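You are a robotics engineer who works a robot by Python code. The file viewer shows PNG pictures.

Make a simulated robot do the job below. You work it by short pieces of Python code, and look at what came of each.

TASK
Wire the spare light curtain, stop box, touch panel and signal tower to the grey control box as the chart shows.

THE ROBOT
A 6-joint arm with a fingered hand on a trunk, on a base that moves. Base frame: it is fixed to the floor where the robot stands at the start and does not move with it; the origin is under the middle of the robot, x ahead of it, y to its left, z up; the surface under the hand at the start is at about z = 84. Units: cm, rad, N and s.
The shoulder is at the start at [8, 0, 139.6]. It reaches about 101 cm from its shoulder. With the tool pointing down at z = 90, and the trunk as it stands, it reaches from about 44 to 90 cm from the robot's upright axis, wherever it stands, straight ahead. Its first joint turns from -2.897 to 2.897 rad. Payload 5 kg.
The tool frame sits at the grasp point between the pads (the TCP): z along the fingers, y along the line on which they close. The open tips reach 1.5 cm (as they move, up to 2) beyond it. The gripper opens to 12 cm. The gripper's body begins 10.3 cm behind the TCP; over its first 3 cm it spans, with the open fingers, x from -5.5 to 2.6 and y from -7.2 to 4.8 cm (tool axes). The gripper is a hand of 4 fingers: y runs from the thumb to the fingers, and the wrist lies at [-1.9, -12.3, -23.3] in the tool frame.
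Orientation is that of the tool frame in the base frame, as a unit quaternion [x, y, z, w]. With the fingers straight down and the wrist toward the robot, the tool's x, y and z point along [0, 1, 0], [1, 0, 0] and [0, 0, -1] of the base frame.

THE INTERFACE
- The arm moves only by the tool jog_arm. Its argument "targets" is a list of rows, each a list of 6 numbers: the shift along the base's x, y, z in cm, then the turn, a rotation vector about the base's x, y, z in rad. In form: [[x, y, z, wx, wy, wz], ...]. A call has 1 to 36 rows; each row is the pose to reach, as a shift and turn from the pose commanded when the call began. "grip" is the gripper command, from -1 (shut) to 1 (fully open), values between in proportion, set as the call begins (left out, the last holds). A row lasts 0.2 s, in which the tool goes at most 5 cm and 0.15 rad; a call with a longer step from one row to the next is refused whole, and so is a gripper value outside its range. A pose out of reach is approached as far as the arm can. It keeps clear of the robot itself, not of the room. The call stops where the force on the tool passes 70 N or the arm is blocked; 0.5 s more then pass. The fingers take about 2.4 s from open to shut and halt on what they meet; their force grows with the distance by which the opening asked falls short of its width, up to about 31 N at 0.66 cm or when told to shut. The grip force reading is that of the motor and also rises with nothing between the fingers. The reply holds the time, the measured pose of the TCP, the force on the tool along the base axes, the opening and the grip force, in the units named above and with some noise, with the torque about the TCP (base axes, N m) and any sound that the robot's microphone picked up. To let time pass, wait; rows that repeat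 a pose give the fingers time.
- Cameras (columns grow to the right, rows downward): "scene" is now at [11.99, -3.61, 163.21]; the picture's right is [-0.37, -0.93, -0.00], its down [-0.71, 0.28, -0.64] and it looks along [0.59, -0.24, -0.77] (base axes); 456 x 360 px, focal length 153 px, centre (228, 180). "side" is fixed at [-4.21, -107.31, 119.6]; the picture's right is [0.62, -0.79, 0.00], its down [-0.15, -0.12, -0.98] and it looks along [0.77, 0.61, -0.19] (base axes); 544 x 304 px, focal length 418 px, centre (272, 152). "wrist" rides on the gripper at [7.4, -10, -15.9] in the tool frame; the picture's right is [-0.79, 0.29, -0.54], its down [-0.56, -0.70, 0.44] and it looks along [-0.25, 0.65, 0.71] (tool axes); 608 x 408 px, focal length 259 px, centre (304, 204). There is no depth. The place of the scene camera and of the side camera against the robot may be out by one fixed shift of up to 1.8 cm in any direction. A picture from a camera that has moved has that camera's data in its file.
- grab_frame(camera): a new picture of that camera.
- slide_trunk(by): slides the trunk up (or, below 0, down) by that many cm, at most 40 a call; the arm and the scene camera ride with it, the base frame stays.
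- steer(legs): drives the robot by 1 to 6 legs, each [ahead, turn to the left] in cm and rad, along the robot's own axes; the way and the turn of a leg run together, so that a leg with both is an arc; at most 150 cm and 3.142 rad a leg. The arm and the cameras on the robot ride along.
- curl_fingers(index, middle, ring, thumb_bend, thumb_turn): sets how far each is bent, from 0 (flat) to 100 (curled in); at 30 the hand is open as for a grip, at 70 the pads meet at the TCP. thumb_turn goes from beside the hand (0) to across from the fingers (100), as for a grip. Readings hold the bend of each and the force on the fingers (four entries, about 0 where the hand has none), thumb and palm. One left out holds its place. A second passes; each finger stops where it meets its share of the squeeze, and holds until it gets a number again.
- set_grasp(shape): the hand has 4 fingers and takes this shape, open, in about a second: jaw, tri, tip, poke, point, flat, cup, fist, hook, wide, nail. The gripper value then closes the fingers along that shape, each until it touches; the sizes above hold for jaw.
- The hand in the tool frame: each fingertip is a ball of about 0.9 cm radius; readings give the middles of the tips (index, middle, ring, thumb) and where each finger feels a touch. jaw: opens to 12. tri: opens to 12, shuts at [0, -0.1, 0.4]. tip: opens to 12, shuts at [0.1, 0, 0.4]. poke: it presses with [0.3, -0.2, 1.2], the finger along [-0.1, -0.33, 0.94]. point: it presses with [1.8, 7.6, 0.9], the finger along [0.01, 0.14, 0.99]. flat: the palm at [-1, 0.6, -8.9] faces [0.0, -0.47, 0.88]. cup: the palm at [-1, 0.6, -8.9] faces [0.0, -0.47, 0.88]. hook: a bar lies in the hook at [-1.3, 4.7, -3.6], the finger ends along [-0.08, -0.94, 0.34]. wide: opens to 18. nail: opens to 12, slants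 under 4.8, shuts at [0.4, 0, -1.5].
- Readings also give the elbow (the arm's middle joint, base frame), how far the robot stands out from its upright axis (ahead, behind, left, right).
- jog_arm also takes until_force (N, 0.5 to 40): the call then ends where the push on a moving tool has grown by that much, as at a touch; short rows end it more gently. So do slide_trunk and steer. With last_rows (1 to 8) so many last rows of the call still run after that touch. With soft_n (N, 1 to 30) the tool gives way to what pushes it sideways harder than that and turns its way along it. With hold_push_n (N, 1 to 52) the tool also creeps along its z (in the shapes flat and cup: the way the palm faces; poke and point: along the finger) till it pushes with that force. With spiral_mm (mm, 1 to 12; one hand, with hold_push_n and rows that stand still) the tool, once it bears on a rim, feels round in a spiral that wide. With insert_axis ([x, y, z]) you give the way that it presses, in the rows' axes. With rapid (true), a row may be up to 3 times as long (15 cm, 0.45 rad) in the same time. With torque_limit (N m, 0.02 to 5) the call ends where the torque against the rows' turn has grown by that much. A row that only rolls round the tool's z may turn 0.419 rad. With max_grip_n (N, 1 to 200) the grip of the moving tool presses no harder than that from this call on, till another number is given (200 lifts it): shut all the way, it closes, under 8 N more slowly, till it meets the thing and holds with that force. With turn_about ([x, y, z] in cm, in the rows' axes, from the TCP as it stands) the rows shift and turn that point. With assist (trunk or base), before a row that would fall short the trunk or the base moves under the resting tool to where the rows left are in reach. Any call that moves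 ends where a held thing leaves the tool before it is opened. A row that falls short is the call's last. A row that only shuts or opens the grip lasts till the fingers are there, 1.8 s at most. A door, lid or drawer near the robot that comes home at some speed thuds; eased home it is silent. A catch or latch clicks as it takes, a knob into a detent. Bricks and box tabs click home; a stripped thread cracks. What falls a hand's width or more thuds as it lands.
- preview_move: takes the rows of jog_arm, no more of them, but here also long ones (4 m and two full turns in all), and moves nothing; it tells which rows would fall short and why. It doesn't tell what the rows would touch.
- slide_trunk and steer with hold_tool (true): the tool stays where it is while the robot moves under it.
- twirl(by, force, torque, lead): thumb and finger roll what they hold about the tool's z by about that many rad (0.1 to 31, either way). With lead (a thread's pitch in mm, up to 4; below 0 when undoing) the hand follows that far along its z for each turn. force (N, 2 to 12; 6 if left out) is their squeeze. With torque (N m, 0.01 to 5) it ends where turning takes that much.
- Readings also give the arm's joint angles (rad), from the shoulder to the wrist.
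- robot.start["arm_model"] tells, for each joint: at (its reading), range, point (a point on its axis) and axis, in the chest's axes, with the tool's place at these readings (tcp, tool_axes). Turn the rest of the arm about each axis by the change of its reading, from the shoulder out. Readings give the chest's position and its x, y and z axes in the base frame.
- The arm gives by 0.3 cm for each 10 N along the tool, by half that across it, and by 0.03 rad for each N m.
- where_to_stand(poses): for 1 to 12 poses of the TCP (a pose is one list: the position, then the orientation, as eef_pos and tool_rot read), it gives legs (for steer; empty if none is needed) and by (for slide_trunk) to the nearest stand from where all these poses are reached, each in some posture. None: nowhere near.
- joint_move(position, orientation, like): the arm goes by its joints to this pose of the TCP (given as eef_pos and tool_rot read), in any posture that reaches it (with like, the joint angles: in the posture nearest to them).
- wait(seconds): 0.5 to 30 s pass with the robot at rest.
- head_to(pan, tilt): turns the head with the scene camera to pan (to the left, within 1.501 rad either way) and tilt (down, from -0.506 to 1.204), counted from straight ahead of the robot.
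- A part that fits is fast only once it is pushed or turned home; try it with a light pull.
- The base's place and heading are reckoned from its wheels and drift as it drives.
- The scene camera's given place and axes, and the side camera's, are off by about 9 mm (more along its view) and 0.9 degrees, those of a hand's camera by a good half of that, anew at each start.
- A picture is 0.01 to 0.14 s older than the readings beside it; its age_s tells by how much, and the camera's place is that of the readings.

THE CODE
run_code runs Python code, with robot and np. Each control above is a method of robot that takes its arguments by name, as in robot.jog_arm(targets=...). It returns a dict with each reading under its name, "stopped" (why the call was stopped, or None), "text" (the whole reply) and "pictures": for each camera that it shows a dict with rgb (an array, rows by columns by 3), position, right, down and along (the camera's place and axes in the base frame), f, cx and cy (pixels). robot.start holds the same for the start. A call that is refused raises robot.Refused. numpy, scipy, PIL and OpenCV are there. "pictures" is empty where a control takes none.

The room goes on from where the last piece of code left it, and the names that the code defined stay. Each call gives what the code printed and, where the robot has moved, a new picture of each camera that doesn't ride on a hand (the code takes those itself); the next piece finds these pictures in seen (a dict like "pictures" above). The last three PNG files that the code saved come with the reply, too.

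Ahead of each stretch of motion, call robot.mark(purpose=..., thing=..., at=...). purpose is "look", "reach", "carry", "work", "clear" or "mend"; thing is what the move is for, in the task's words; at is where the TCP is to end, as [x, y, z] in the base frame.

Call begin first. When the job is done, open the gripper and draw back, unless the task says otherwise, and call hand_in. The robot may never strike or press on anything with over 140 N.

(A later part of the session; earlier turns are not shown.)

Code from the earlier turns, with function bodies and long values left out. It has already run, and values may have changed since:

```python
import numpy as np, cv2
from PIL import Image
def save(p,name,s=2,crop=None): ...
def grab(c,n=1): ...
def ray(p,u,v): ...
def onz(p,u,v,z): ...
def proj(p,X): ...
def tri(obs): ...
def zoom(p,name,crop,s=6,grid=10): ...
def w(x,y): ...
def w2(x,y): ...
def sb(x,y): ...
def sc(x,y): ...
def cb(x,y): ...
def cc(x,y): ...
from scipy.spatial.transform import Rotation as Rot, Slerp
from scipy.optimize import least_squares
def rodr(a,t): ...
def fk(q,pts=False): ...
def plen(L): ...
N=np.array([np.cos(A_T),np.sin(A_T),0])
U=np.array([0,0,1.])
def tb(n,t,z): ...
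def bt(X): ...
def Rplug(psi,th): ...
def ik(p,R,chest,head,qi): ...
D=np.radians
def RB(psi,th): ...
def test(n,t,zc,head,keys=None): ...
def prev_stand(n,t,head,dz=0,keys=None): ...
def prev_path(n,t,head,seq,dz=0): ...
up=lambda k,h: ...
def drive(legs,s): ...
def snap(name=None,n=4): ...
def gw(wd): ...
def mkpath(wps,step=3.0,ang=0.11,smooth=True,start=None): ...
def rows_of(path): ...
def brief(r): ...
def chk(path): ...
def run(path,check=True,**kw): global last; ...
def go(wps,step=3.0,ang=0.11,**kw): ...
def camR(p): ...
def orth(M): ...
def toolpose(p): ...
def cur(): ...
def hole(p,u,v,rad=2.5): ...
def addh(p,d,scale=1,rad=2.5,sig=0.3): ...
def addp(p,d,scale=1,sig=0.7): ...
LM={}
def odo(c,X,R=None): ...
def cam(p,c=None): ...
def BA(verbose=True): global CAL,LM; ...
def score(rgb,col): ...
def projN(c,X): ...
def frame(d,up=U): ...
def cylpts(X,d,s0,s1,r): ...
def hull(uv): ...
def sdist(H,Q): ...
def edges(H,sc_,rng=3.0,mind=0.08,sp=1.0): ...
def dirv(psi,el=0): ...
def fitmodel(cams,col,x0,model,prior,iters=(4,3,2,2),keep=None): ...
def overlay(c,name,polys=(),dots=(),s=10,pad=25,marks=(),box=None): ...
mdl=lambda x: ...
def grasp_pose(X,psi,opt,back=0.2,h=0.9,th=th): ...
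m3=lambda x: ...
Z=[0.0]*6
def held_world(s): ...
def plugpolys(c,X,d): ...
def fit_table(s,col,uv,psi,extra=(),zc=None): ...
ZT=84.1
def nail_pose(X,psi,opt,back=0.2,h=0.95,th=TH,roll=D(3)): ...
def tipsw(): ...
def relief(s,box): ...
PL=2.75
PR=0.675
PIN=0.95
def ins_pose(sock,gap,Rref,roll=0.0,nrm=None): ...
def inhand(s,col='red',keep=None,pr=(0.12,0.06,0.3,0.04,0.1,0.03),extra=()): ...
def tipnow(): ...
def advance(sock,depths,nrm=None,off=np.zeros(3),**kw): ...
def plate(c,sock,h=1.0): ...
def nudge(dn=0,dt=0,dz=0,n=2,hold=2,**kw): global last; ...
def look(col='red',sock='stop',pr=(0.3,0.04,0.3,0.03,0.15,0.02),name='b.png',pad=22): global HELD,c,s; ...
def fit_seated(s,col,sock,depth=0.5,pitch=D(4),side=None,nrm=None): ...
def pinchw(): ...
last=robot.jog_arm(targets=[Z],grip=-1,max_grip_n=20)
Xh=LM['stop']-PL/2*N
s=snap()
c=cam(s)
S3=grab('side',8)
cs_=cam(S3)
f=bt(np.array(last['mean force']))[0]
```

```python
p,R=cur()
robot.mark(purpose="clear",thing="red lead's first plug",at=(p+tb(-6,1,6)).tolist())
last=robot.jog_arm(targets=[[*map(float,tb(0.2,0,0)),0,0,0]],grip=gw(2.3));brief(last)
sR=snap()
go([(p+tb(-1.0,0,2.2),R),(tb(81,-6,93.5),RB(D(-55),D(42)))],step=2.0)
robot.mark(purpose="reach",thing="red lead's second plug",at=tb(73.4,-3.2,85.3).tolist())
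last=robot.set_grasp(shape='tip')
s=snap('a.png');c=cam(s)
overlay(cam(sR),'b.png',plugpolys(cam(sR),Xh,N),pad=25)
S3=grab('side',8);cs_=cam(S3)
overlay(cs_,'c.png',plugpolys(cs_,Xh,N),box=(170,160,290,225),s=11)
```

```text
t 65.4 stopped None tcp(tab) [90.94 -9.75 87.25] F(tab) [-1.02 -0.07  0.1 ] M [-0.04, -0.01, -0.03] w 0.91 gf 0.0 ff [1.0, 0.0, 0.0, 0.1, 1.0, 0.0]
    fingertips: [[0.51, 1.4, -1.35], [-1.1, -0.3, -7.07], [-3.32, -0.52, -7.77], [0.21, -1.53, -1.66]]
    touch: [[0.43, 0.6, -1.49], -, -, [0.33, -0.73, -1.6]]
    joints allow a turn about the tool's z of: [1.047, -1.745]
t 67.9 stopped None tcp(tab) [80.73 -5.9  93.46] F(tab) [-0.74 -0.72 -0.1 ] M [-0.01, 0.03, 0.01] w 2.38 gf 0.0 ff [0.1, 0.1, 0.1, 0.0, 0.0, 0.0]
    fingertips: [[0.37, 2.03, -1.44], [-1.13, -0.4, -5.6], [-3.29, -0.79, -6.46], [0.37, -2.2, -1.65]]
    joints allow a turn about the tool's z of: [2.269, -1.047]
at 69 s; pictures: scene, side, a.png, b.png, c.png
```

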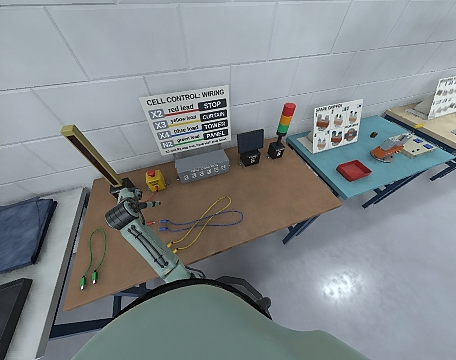

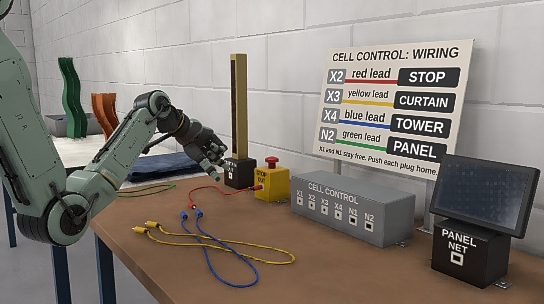

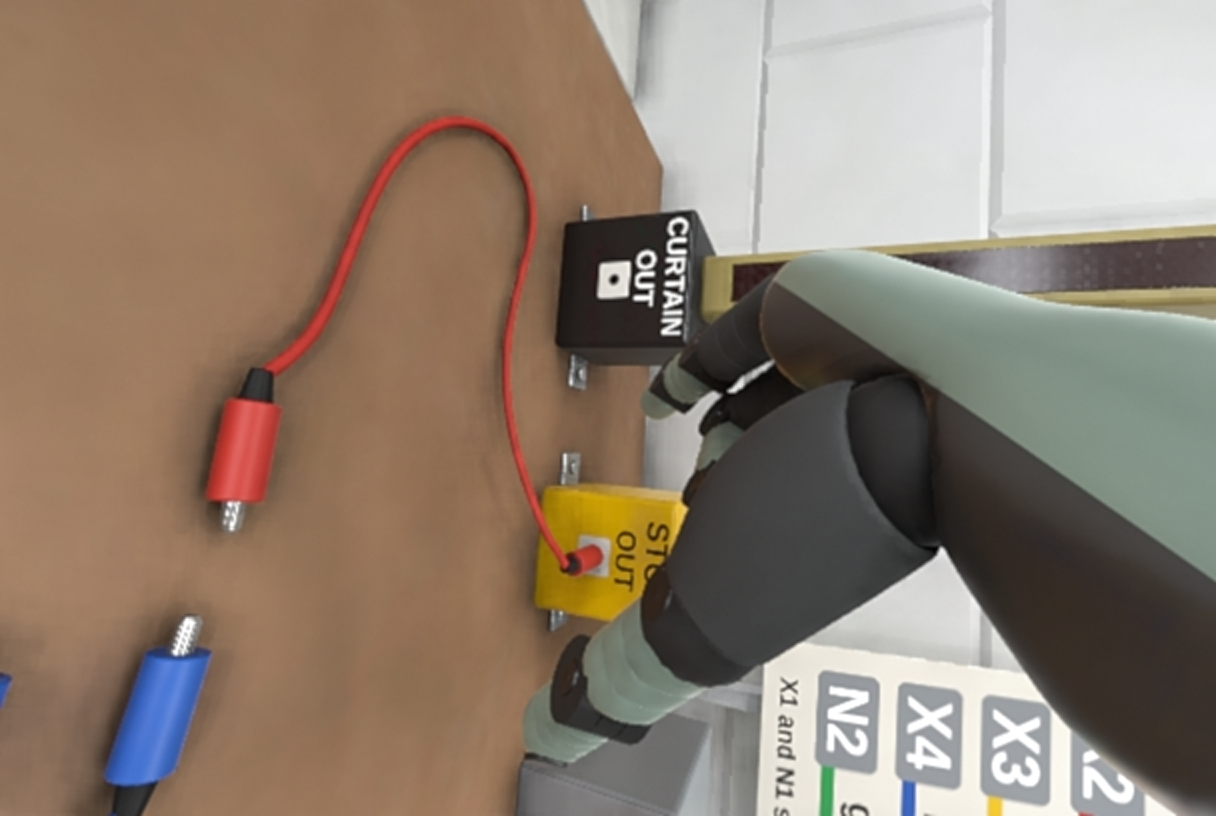

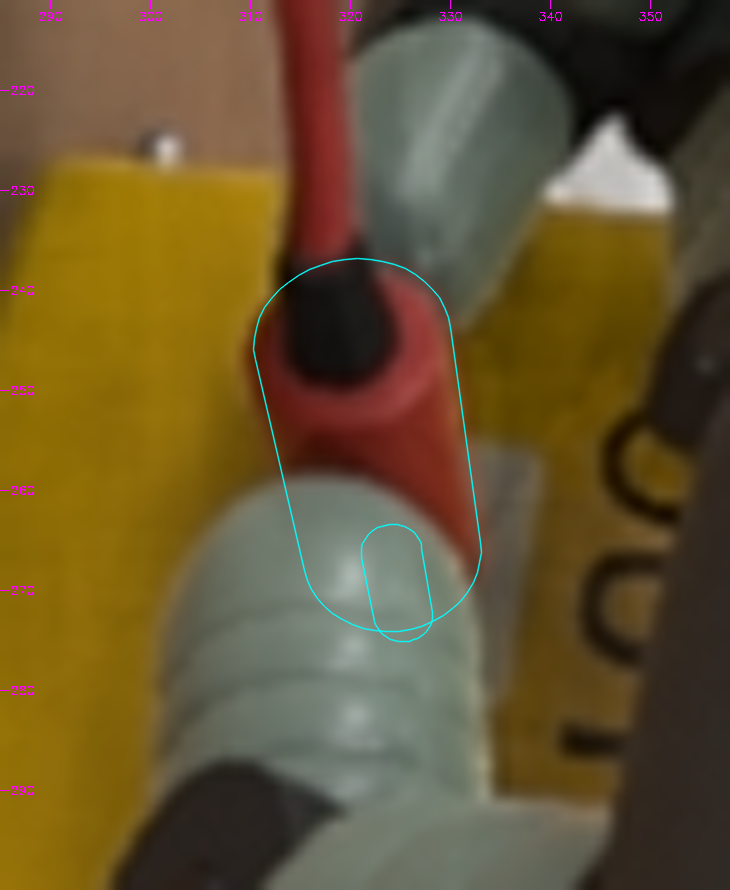

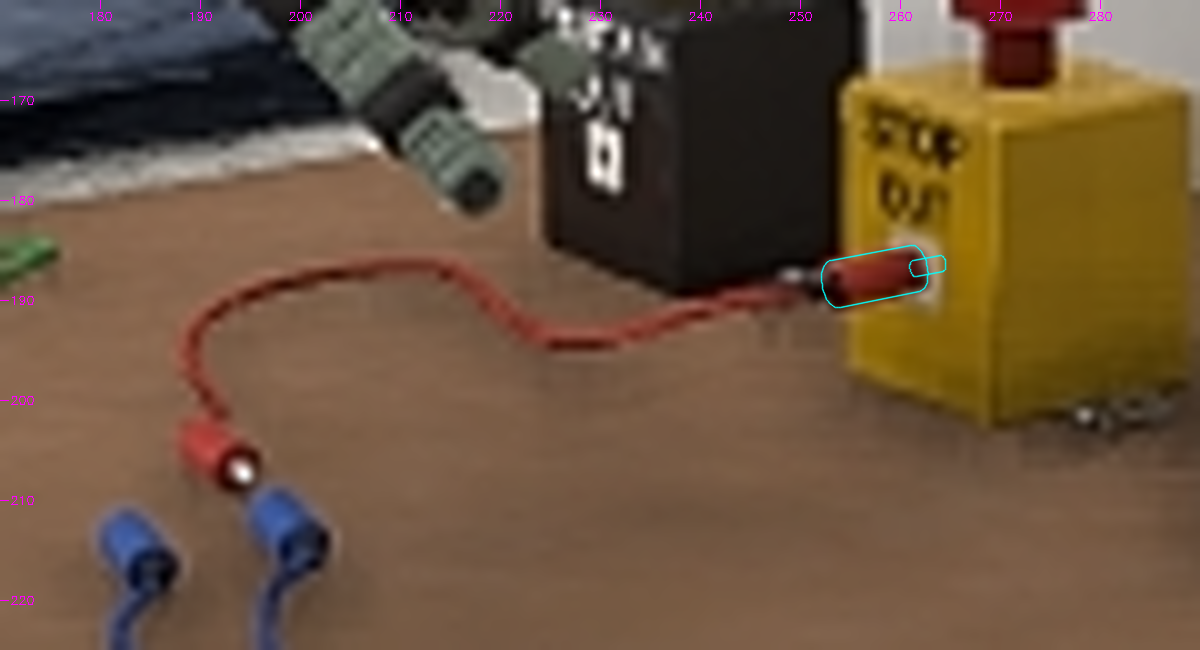

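```python
addh(s,{'curt':(614,279)},2,rad=4)
ZC=84.78
def fit_table(s,col,X0,psi,extra=(),zc=None,sr=0.02):
    c=cam(s);zc=ZC if zc is None else zc
    X=onz(c,X0[0],X0[1],zc) if len(X0)==2 else np.array(X0)
    m=lambda x:cylpts(x[:3],dirv(x[3]),-PL/2,PL/2,PR+x[4])
    x,Es,e=fitmodel([c]+list(extra),col,np.r_[X,psi,0],m,lambda y:np.array([(y[2]-zc)/0.01,y[4]/sr]),iters=(5,4,3,2))
    print(col,bt(x[:3]),'psi %.1f'%np.degrees(x[3]),'dr %.3f res %.2f'%(x[4],e),len(Es[0]))
    return x,hull(projN(c,m(x))),Es[0]
xb,Hb,Eb=fit_table(s,'red',(122,225),D(-108),extra=[cam(S3)])
xc,Hc,Ec=fit_table(s,'blue',LM['blueA'],D(64))
GC=np.array([0.06,-0.06,0.41])
def tip_pose(X,psi,opt,back=0.4,h=1.1,th=D(42),roll=D(2)):
    R=(Rplug(psi,th) if opt=='A' else RB(psi,th))
    ax=np.cross(R[:,1],U);R=rodr(ax/np.linalg.norm(ax),roll)@R
    c=X-back*dirv(psi);c[2]=ZT+h
    return c-R@GC,R
pg,Rg=tip_pose(xb[:3].copy(),xb[3],'B',th=D(45))
robot.mark(purpose="reach",thing="red lead's second plug",at=pg.tolist())
go([(pg+5*U+tb(1,-0.3,0),rodr(U,D(10))@Rg),(pg+1.8*U,Rg)],step=1.2,ang=0.09,grip=gw(2.3))
s2=snap();xb,Hb,Eb=fit_table(s2,'red',xb[:3],xb[3],extra=[cam(s)])
print(tipsw())
overlay(cam(s2),'a.png',[Hb],[Eb],marks=[proj(cam(s2),tb(*a)) for a in tipsw()])
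```

```text
27 curt 307.02 139.79 d 0.0 0.3
red [72.45 -4.17 84.78] psi -109.7 dr 0.012 res 0.24 156
blue [ 71.14 -10.83  84.78] psi 63.8 dr 0.021 res 0.19 196
t 72.2 stopped None tcp(tab) [72.51 -3.59 87.31] F(tab) [-0.49  0.28  0.2 ] M [0.01, -0.01, -0.01] w 2.29 gf 0.2 ff [0.0, 0.1, 0.1, 0.1, 0.0, 0.0]
    fingertips: [[0.1, 1.98, 0.52], [-1.13, -0.4, -5.6], [-3.38, -0.82, -6.59], [0.02, -2.22, 0.48]]
    joints allow a turn about the tool's z of: [0.524, -1.222]
red [72.75 -4.23 84.33] psi -109.7 dr 0.033 res 0.26 61
[array([74.53, -4.01, 86.93]), array([70.34, -3.7 , 86.85])]
at 72 s; pictures: scene, side, a.png
```

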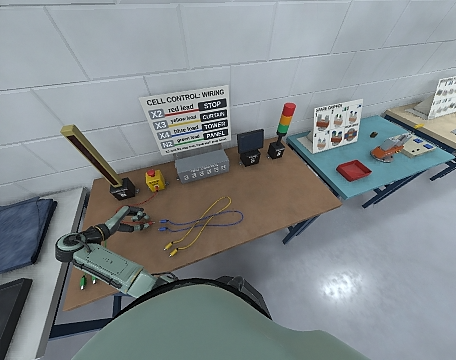

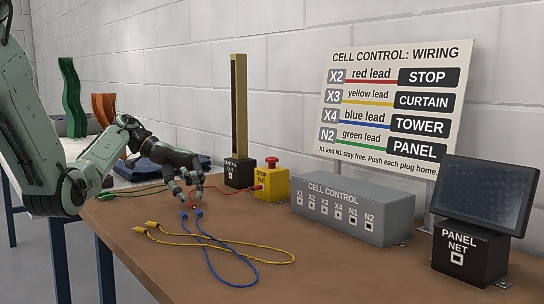

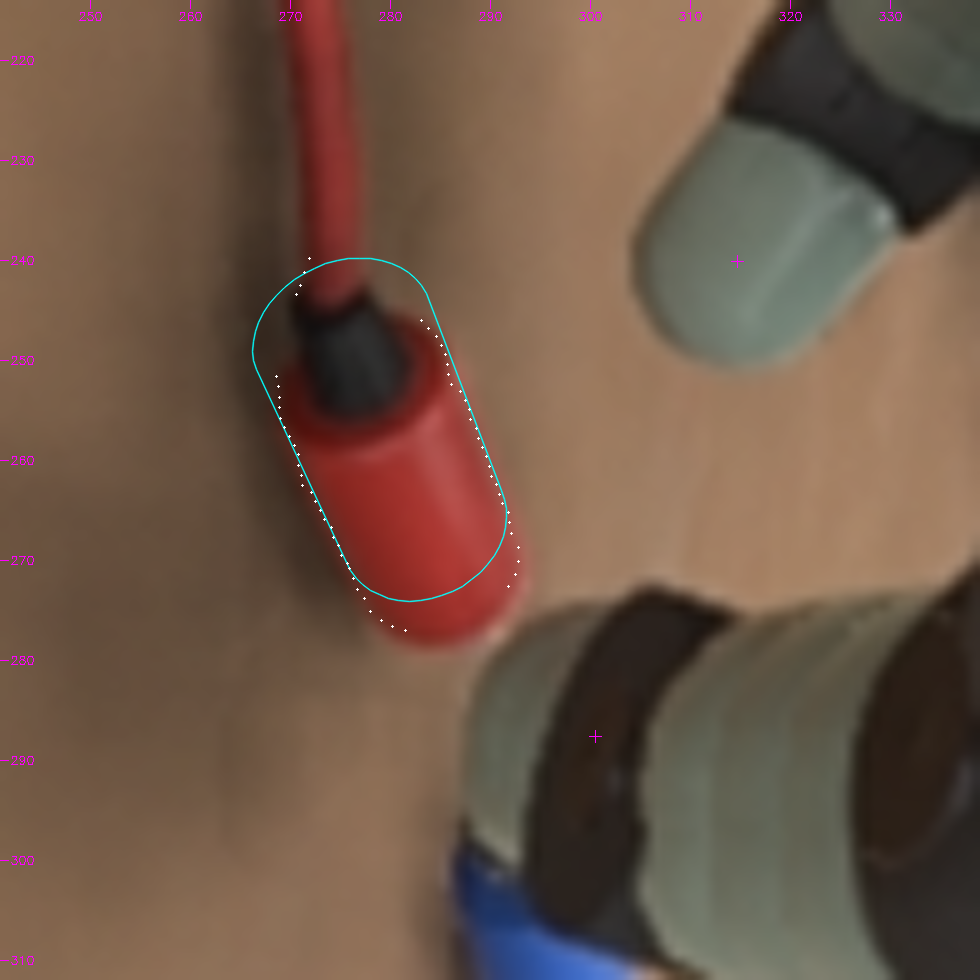

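```python
def fitmodel(cams,col,x0,model,prior,iters=(4,3,2,2),keep=None):
    x=np.array(x0,float);scs=[score(c['rgb'],col) for c in cams]
    for it,rng in enumerate(iters):
        Es=[edges(hull(projN(c,model(x))),s_,rng) for c,s_ in zip(cams,scs)]
        if keep: Es=[E[keep(E,i)] for i,E in enumerate(Es)]
        sg=max(0.5,rng/3) if it<len(iters)-1 else 0.5
        raw=lambda y:np.concatenate([sdist(hull(projN(c,model(y))),E) for c,E in zip(cams,Es) if len(E)])
        def f(y):
            r_=raw(y)/sg;return np.r_[np.sign(r_)*np.sqrt(np.log1p(r_**2)),prior(y)]
        x=least_squares(f,x,x_scale='jac',max_nfev=40).x
    return x,Es,np.median(np.abs(raw(x)))
xb,Hb,Eb=fit_table(s2,'red',(281,262),D(-109.7))
for zc in (84.7,84.86): fit_table(s2,'red',(281,262),D(-109.7),zc=zc); fit_table(s,'red',(122,225),D(-109.7),zc=zc)
S3=grab('side',8);cs_=cam(S3)
im1=overlay(cam(s2),None,[Hb],[Eb],box=(255,225,315,295),s=10)
im2=overlay(cs_,None,plugpolys(cs_,xb[:3],dirv(xb[3])),box=(178,190,208,225),s=20)
Image.fromarray(np.hstack([im1,im2])).save('a.png')
```

```text
red [72.16 -3.86 84.78] psi -108.9 dr -0.026 res 0.18 80
red [72.25 -4.05 84.7 ] psi -109.0 dr -0.018 res 0.17 80
red [72.5  -4.17 84.7 ] psi -109.7 dr 0.017 res 0.22 156
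red [72.07 -3.66 84.86] psi -108.8 dr -0.032 res 0.18 80
red [72.39 -4.15 84.86] psi -109.6 dr 0.008 res 0.21 157
at 72 s; pictures: a.png
```

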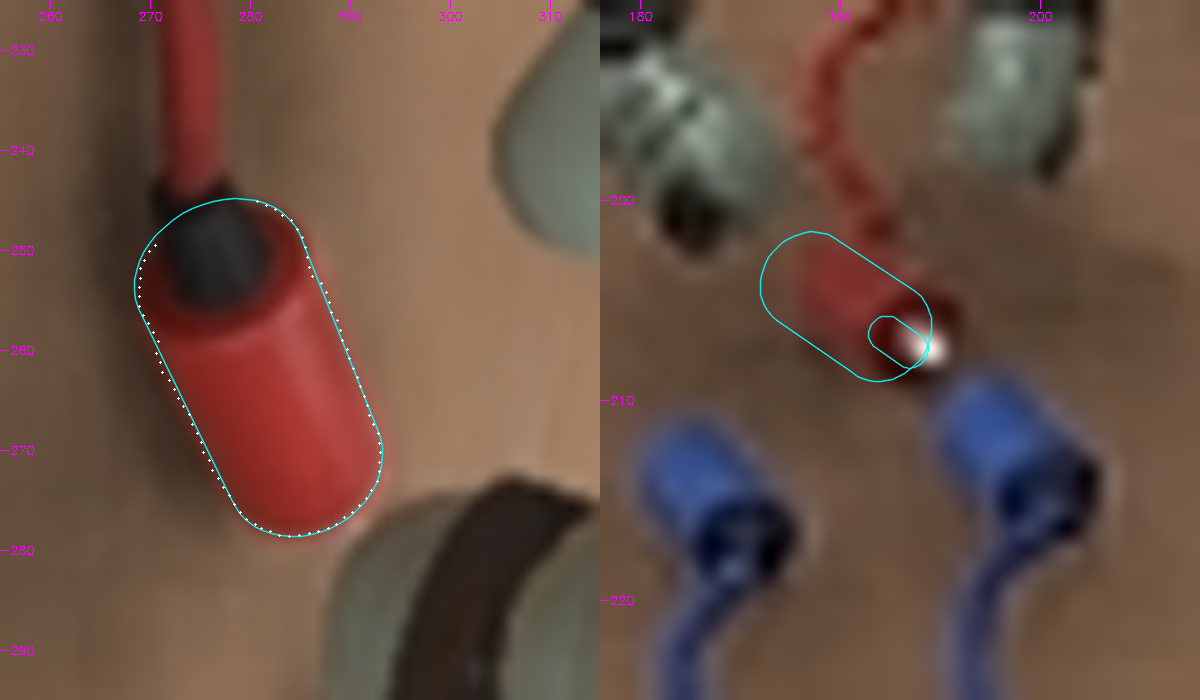

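```python
Xb=tb(72.45,-4.2,84.75);psi=D(-109.3)
def touchdown(pg,Rg,f=2.5):
    p,R=cur();h0=p[2]-pg[2]
    hs=[h for h in (1.3,0.8,0.45,0.25,0.1,-0.05,-0.2,-0.35,-0.5) if h<h0-0.2]
    sl=Slerp([0,1],Rot.from_matrix([R,Rg]))
    path=[(pg+h*U,sl(min(1,(i+1)/2)).as_matrix()) for i,h in enumerate(hs)]
    run(path,until_force=f);print('err',bt(cur()[0]-pg),tipsw())
def shut(n):
    global last
    last=robot.jog_arm(targets=[Z],grip=-1,max_grip_n=n);brief(last);print(tipsw())
pg,Rg=tip_pose(Xb.copy(),psi,'B',th=D(45))
touchdown(pg,Rg)
shut(5)
s=sG=snap();pt,Rt=cur()
pm=pinchw();dd=dirv(psi);Xh=pm+((Xb-pm)@dd)*dd;Xh[2]=84.75
HELD={'c':Rt.T@(Xh-pt),'d':Rt.T@dd};print(bt(Xh))
HELD,E=inhand(s);X,d=held_world(s);print(bt(X),bt(X-pm))
overlay(cam(s),'a.png',plugpolys(cam(s),X,d),[E])
```

```text
t 74.2 stopped stopped in row 8: the force on the tool changed by as much as was asked; the commanded pose now lies on the row's line, as far along as the tool got tcp(tab) [72.55 -3.46 85.49] F(tab) [-0.75  0.11  1.2 ] M [-0.02, 0.02, 0.01] w 2.3 gf 0.1 ff [0.0, 0.1, 0.1, 0.0, 1.5, 0.0]
    fingertips: [[0.14, 2.15, 0.49], [-1.13, -0.4, -5.6], [-3.38, -0.82, -6.59], [-0.17, -2.21, 0.51]]
    touch: [-, -, -, [0.33, -2.59, 1.59]]
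    joints allow a turn about the tool's z of: [0.698, -1.396]
    stopped in row 8: the force on the tool changed by as much as was asked; the commanded pose now lies on the row's line, as far along as the tool got
err [-0.01  0.11 -0.05] [array([74.67, -3.85, 85.1 ]), array([70.3 , -3.77, 85.19])]
t 75.3 stopped None tcp(tab) [72.52 -3.53 85.5 ] F(tab) [-0.03  0.51  3.2 ] M [-0.04, -0.05, -0.02] w 0.95 gf 4.7 ff [6.8, 0.0, 0.0, 0.0, 4.3, 0.0]
    mean force: [0.07, 0.24, 2.42]
    fingertips: [[0.24, 1.43, 0.42], [-1.07, -0.5, -5.85], [-3.28, -0.81, -6.82], [-0.02, -1.41, 0.22]]
    touch: [[0.35, 0.98, 0.98], -, -, [0.19, -0.66, 0.5]]
    joints allow a turn about the tool's z of: [0.698, -1.396]
[array([73.93, -3.78, 85.15]), array([71.09, -3.62, 85.38])]
[72.47 -4.2  84.75]
inhand d(ax,left,up) [ 0.04 -0.01  0.02] yaw,pitch [ 0.35 -0.67] dr -0.007 res 0.09 40
[72.46 -4.24 84.77] [-0.05 -0.54 -0.5 ]
at 75 s; pictures: scene, side, a.png
```

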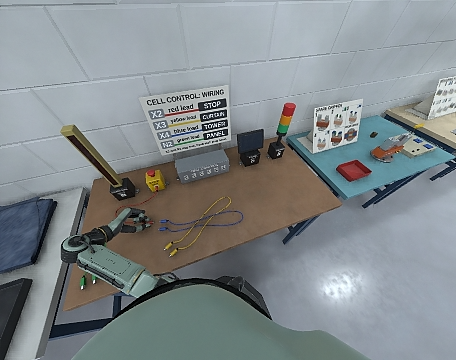

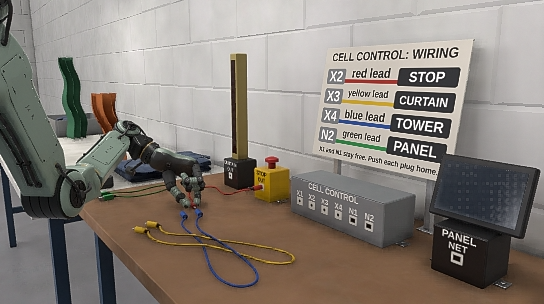

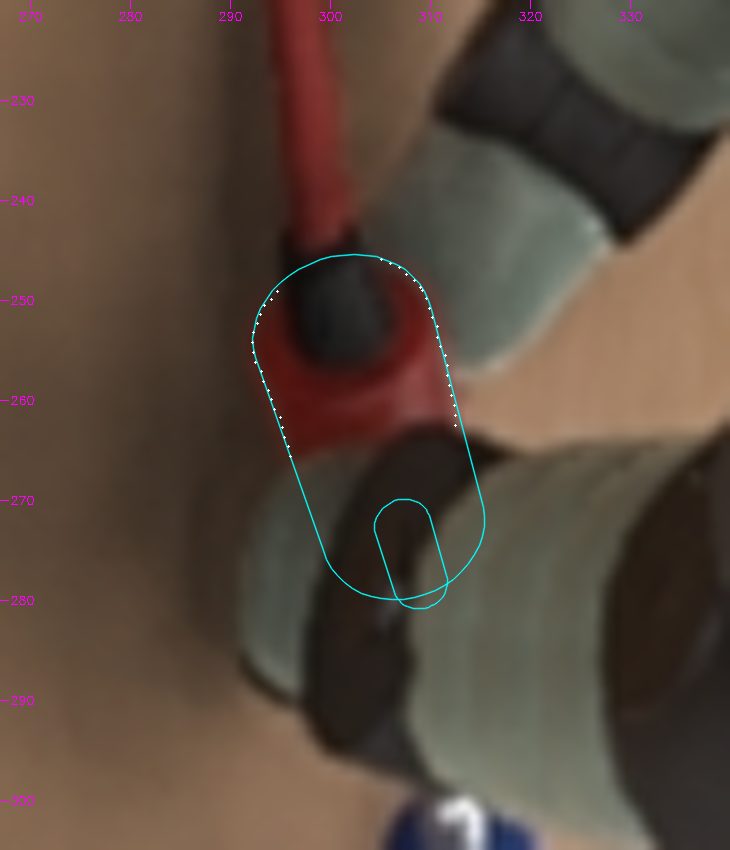

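```python
robot.mark(purpose="carry",thing="red lead's second plug to X2",at=ins_pose(LM['X2'],-PIN,Rt)[0].tolist())
go([(pt+2.5*U,Rt),(tb(76,-12,89.8),rodr(U,D(15))@Rt),(tb(82,-29,89.8),rodr(U,D(52))@Rt)],step=2.4,ang=0.10)
s=snap('a.png');c=cam(s)
HELD,E=inhand(s);X,d=held_world(s);print(bt(X),bt(X-pinchw()))
overlay(c,'b.png',plugpolys(c,X,d),[E])
print({k:proj(c,LM[k]) for k in ['X1','X2','X3']})
```

```text
t 78.8 stopped None tcp(tab) [ 82.04 -29.04  89.78] F(tab) [-0.18  1.82  0.2 ] M [-0.03, 0.01, -0.02] w 0.74 gf 3.3 ff [4.3, 0.1, 0.0, 0.0, 4.6, 0.0]
    fingertips: [[0.17, 1.33, 0.58], [-1.07, -0.25, -6.71], [-3.31, -0.62, -7.64], [-0.02, -1.41, 0.22]]
    touch: [[0.46, 0.72, 0.63], -, -, [0.25, -0.64, 0.54]]
    joints allow a turn about the tool's z of: [3.142, -1.222]
inhand d(ax,left,up) [ 0.01 -0.   -0.11] yaw,pitch [ 0.03 -0.45] dr -0.012 res 0.13 42
[ 82.65 -29.43  89.  ] [ 0.37 -0.3  -0.57]
{'X1': array([321.96, 223.66]), 'X2': array([319.31, 263.88]), 'X3': array([316.63, 304.49])}
at 79 s; pictures: scene, side, a.png, b.png
```

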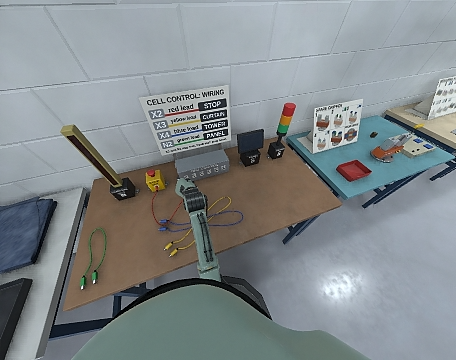

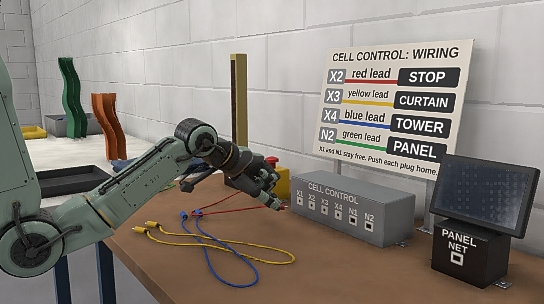

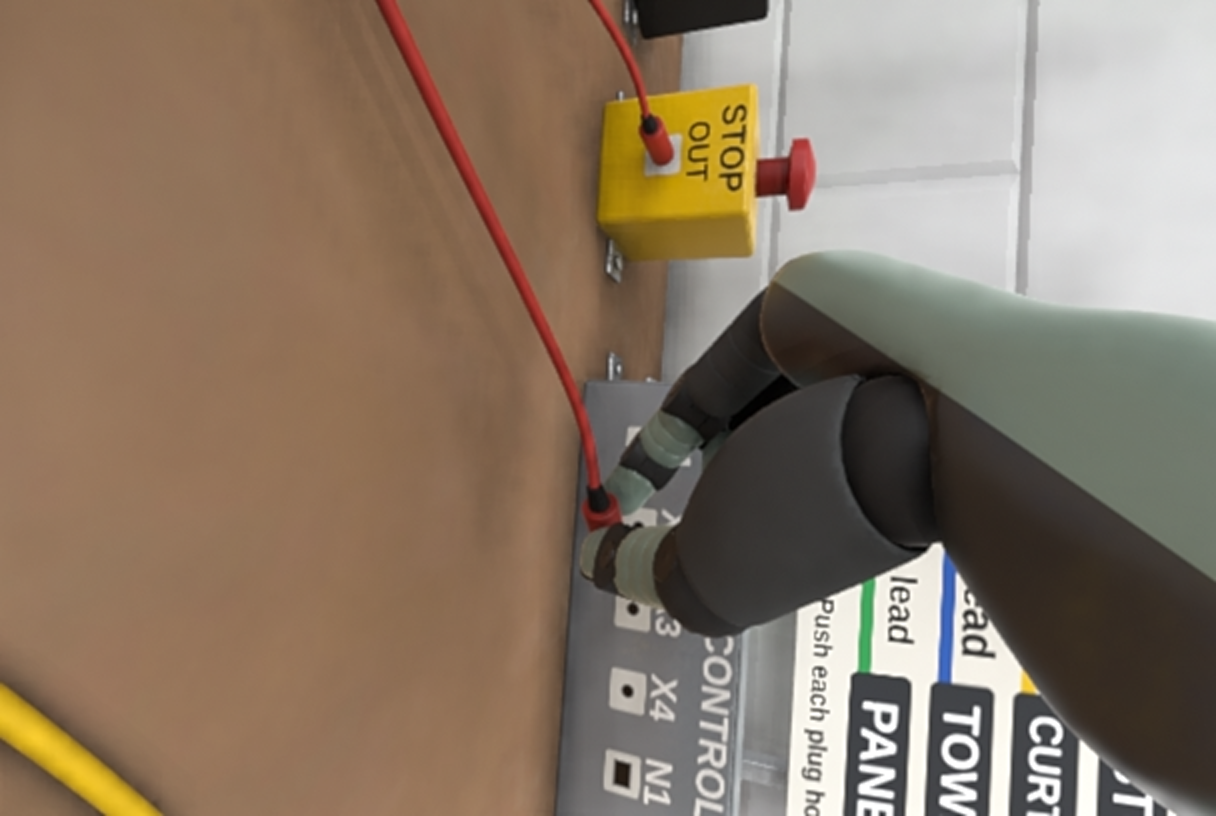

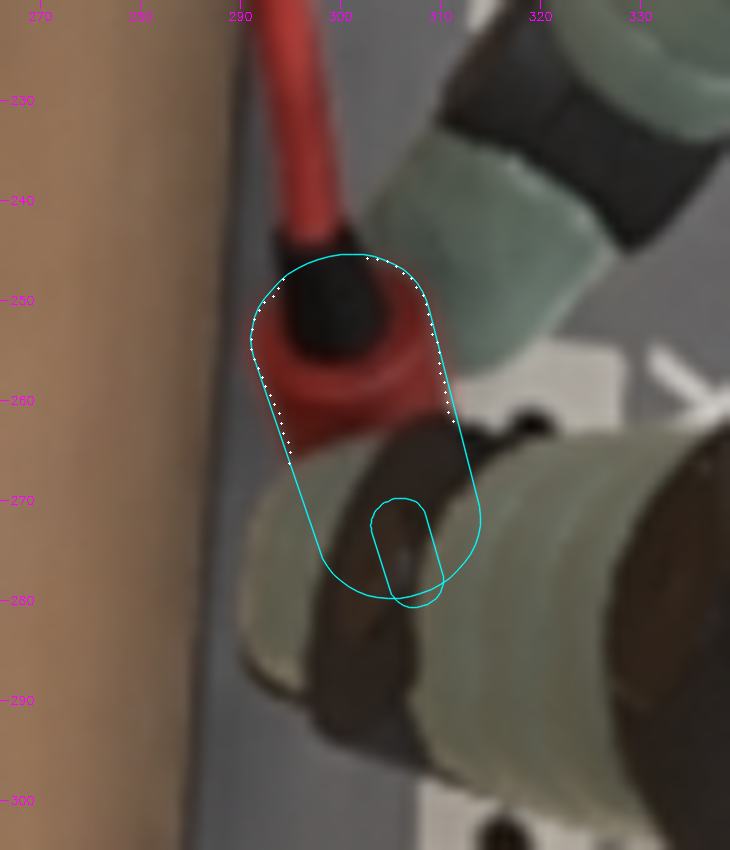

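```python
addh(s,{'X3':(633,609),'X4':(627,691)},2,rad=4);addh(s,{'N1':(622,775)},2,rad=8)
BA()
S3=grab('side',8);cs_=cam(S3);X,d=held_world(s)
overlay(cs_,'a.png',plugpolys(cs_,X,d),s=26,pad=10)
pi_,Ri=ins_pose(LM['X2'],1.0,Rt)
go([(pi_-1.5*N+0.3*U,rodr(U,D(-8))@Ri),(pi_,Ri)],step=1.5,ang=0.10)
look('red','X2',pr=(0.08,0.04,0.3,0.02,0.1,0.02))
S3=grab('side',8);cs_=cam(S3);X,d=held_world(s)
overlay(cs_,'c.png',plugpolys(cs_,X,d),marks=[proj(cs_,LM['X2'])],s=26,pad=12)
```

```text
30 X3 316.49 304.49 d -0.0 -0.0
30 X4 313.84 345.58 d 0.3 0.1
30 N1 311.07 387.02 d 0.1 -0.5
cost 15.704384456173369
HE [0.29 0.01 0.5 ] [-0.21  0.26  0.06] sd [0.07 0.08 0.08] [0.16 0.09 0.12]
side [0.96 0.18 0.37] [ 0.16 -0.32 -0.06] odo [ 0.46 -0.09] -0.011705660734870527
  curt [91.59  7.15 88.11] sd [0.06 0.07 0.06]
  stop [91.63 -9.83 88.1 ] sd [0.07 0.06 0.06]
    X1 [ 91.67 -26.61  88.09] sd [0.08 0.05 0.06]
    X2 [ 91.68 -31.11  88.1 ] sd [0.08 0.05 0.06]
    X3 [ 91.69 -35.61  88.1 ] sd [0.08 0.05 0.06]
    X4 [ 91.69 -40.11  88.1 ] sd [0.09 0.05 0.06]
    N1 [ 91.7  -44.61  88.1 ] sd [0.09 0.06 0.06]
    N2 [ 91.71 -49.11  88.11] sd [0.1  0.06 0.06]
 panel [ 91.76 -68.85  88.09] sd [0.13 0.09 0.07]
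  redA [77.65 -3.15 84.81] sd [0.07 0.09 0.07]
  redB [73.66 -2.25 84.83] sd [0.07 0.09 0.07]
 blueA [ 71.13 -10.79  84.79] sd [0.06 0.07 0.07]
 blueB [ 67.3  -10.02  84.81] sd [0.07 0.1  0.07]
  yelA [ 58.46 -11.8   84.81] sd [0.08 0.12 0.08]
  yelB [ 54.9  -13.64  84.81] sd [0.08 0.12 0.08]
  chBL [104.79 -16.85  97.5 ] sd [0.29 0.15 0.21]
tips [[0.2, -1.3], [1.7, 0.7], [0.2, 0.9], [2.3, 1.2], [0.5, 0.6], [-0.5, -1.9]]
t 81.3 stopped None tcp(tab) [ 87.72 -31.21  88.67] F(tab) [ 0.44 -0.09 -0.1 ] M [0.0, 0.01, -0.01] w 0.74 gf 3.0 ff [2.7, 0.1, 0.1, 0.0, 2.9, 0.0]
    fingertips: [[0.17, 1.33, 0.58], [-1.01, -0.49, -6.31], [-3.33, -0.72, -7.22], [0.07, -1.34, 0.44]]
    touch: [[0.39, 0.68, 0.61], -, -, [0.15, -0.59, 0.58]]
    joints allow a turn about the tool's z of: [1.571, -1.222]
inhand d(ax,left,up) [ 0.02 -0.01 -0.06] yaw,pitch [ 0.08 -0.76] dr -0.004 res 0.23 42
tip-sock [-0.91 -0.19 -0.32] dir [ 1.    0.   -0.01] centre-pinch [ 0.45 -0.02 -0.51]
at 83 s; pictures: scene, side, a.png, b.png, c.png
```

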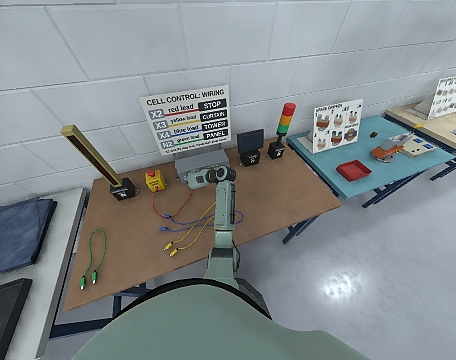

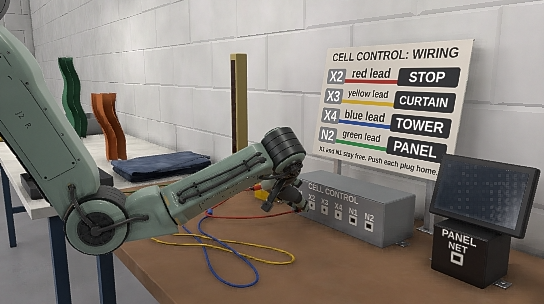

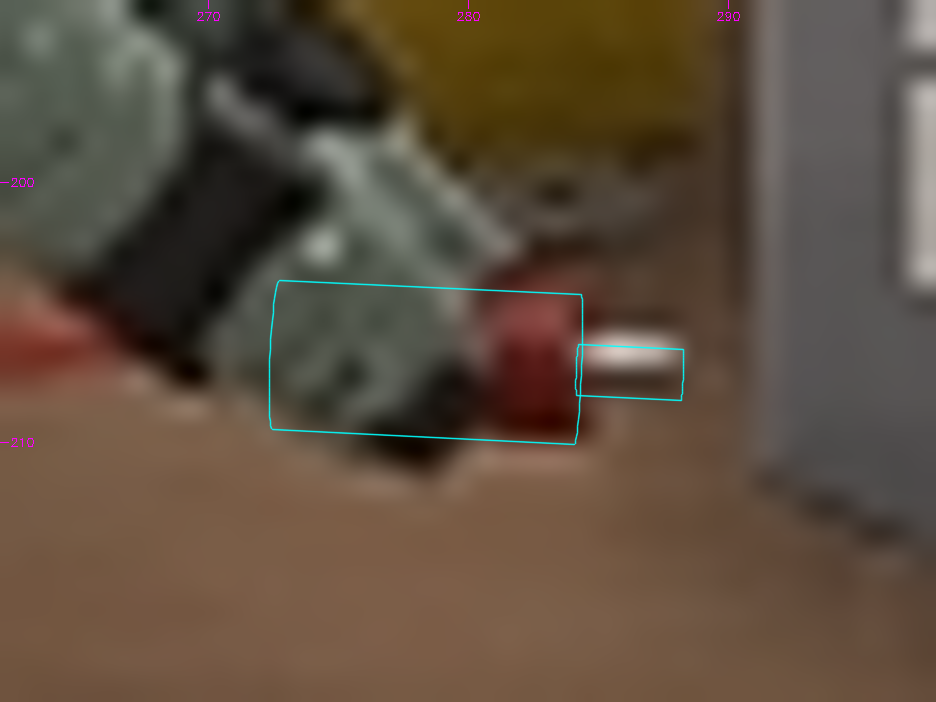

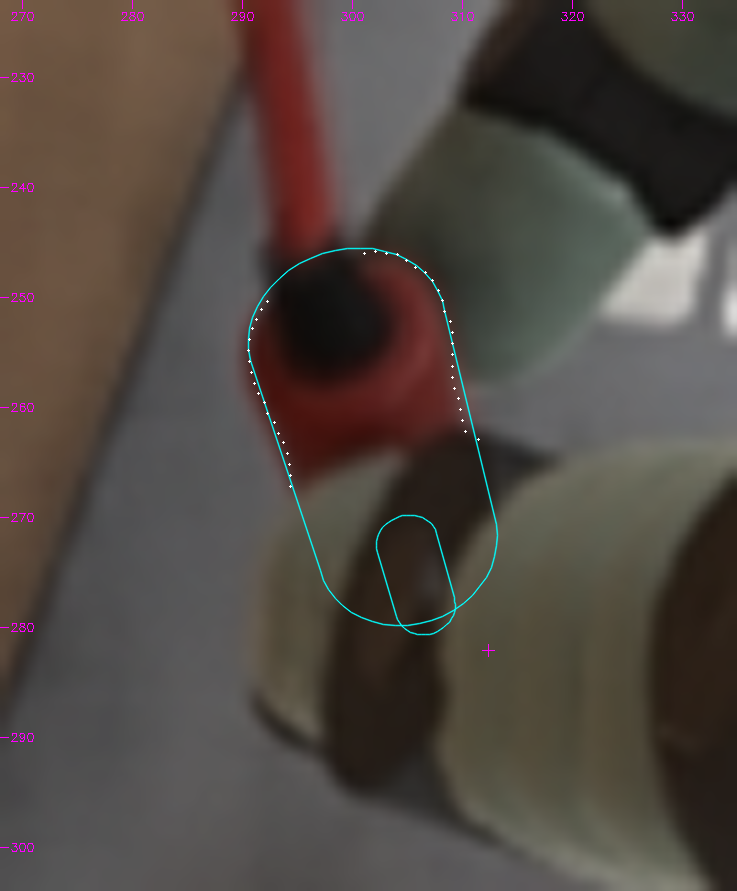

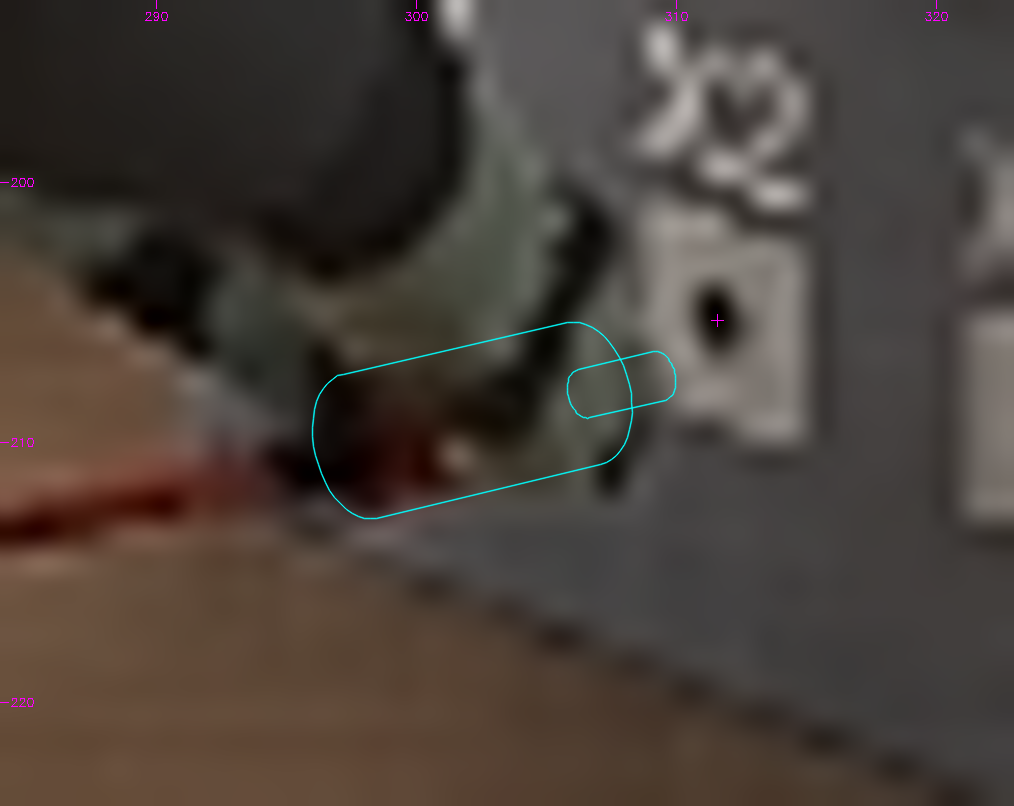

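```python
HELD['c']=HELD['c']+s['R'].T@(0.06*U)
robot.mark(purpose="work",thing="red lead's second plug into X2",at=ins_pose(LM['X2'],-PIN,Rt)[0].tolist())
advance(LM['X2'],[-0.65,-0.35])
advance(LM['X2'],[-0.2,-0.05,0.1,0.22,0.34,0.46,0.58,0.7],until_force=2.5)
look('red','X2',pr=(0.2,0.04,0.3,0.02,0.12,0.02))
S3=grab('side',8);cs_=cam(S3);X,d=held_world(s)
overlay(cs_,'c.png',plugpolys(cs_,X,d),marks=[proj(cs_,LM['X2'])],s=26,pad=12)
```

```text
t 83.3 stopped None tcp(tab) [ 88.18 -31.09  89.04] F(tab) [-1.3   0.58  0.8 ] M [0.02, -0.03, -0.01] w 0.89 gf 2.7 ff [2.6, 0.0, 0.0, 0.0, 2.5, 0.0]
    fingertips: [[0.29, 1.29, 0.54], [-1.01, -0.49, -6.31], [-3.33, -0.72, -7.22], [-0.05, -1.4, 0.37]]
    touch: [[0.32, 0.57, 0.58], -, -, [0.24, -0.68, 0.72]]
    joints allow a turn about the tool's z of: [1.571, -1.222]
tip-sock [-0.45 -0.02  0.1 ]
t 84.5 stopped stopped in row 1: the held thing left the tool; the commanded pose is now the measured one tcp(tab) [ 88.15 -31.09  89.04] F(tab) [ 0.27 -0.24 -0.7 ] M [-0.02, 0.0, 0.02] w 0.0 gf 4.4 ff [0.0, 0.0, 0.0, 0.1, 0.1, 0.0]
    fingertips: [[0.3, 0.39, 0.52], [-1.13, -0.37, -5.98], [-3.27, -0.81, -6.95], [0.04, -1.05, 0.36]]
    joints allow a turn about the tool's z of: [1.571, -1.222]
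    stopped in row 1: the held thing left the tool; the commanded pose is now the measured one
tip-sock [-0.45 -0.03  0.08]
inhand d(ax,left,up) [-0.01 -0.   -0.25] yaw,pitch [-0.02 -3.08] dr -0.001 res 0.33 4
tip-sock [-0.47 -0.03 -0.28] dir [ 1.    0.   -0.07] centre-pinch [ 0.52  0.31 -0.7 ]
at 94 s; pictures: scene, side, b.png, c.png
```

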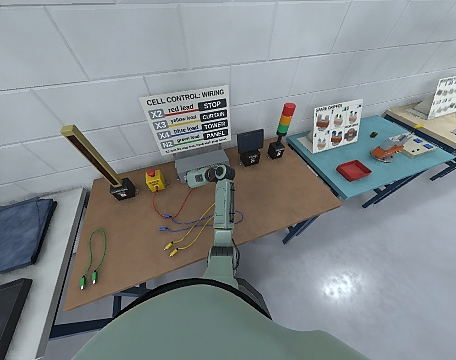

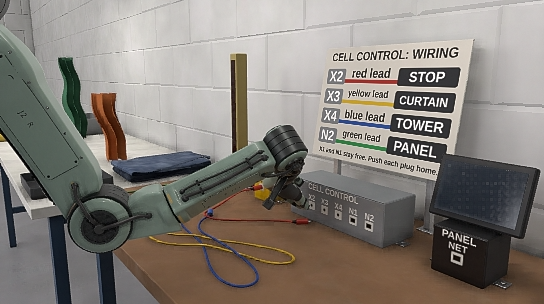

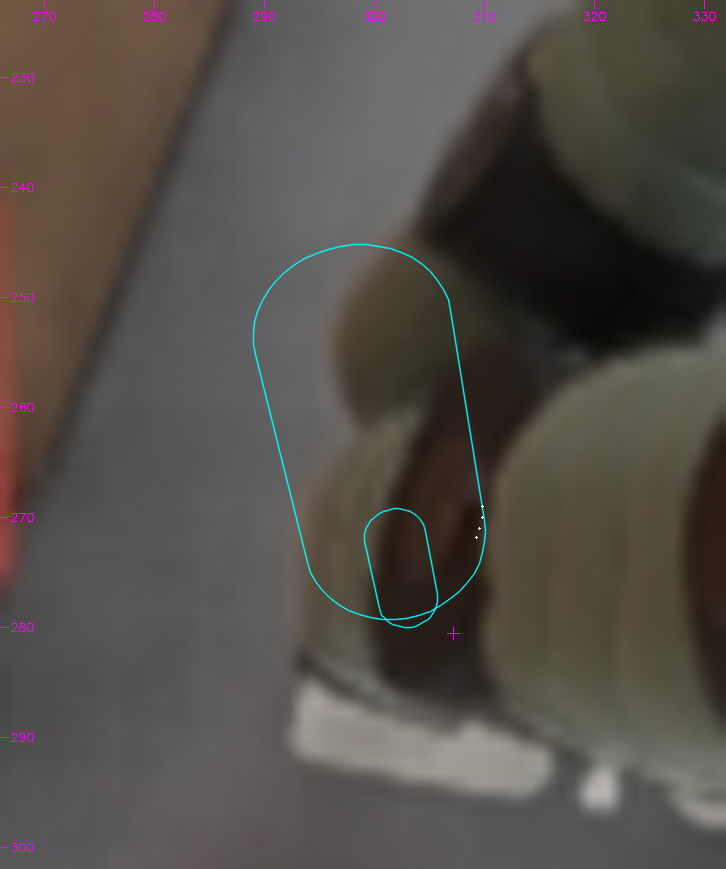

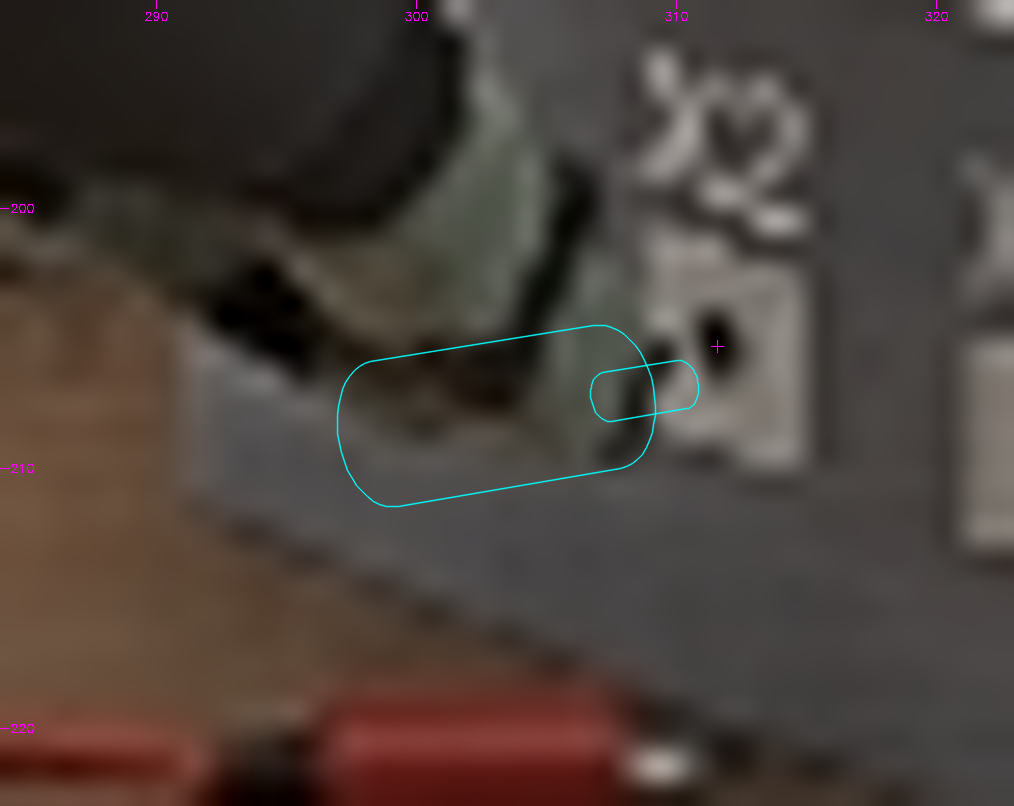

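```python
s=snap('a.png',n=2);S3=grab('side',3);cs_=cam(S3)
zoom(S3,'b.png',(130,160,350,260),6)
m=lambda x:cylpts(x[:3],dirv(x[3]),-PL/2,PL/2,PR+x[4])
X0=onz(cs_,301.8,221.5,84.72);print(bt(X0),proj(cam(s),X0))
x,Es,e=fitmodel([cs_,cam(s)],'red',np.r_[X0,D(-50),0],m,lambda y:np.array([(y[2]-84.73)/0.05,y[4]/0.02]),iters=(6,5,3,2));print(bt(x[:3]),np.degrees(x[3]),e,[len(E) for E in Es])
xr=x
overlay(cam(s),'c.png',plugpolys(cam(s),x[:3],dirv(x[3])),[Es[1]])
```

```text
[ 88.32 -31.4   84.72] [259.17 256.07]
[ 88.17 -31.76  84.78] -47.237068589099465 0.28331362368762303 [35, 106]
at 99 s; pictures: a.png, b.png, c.png
```

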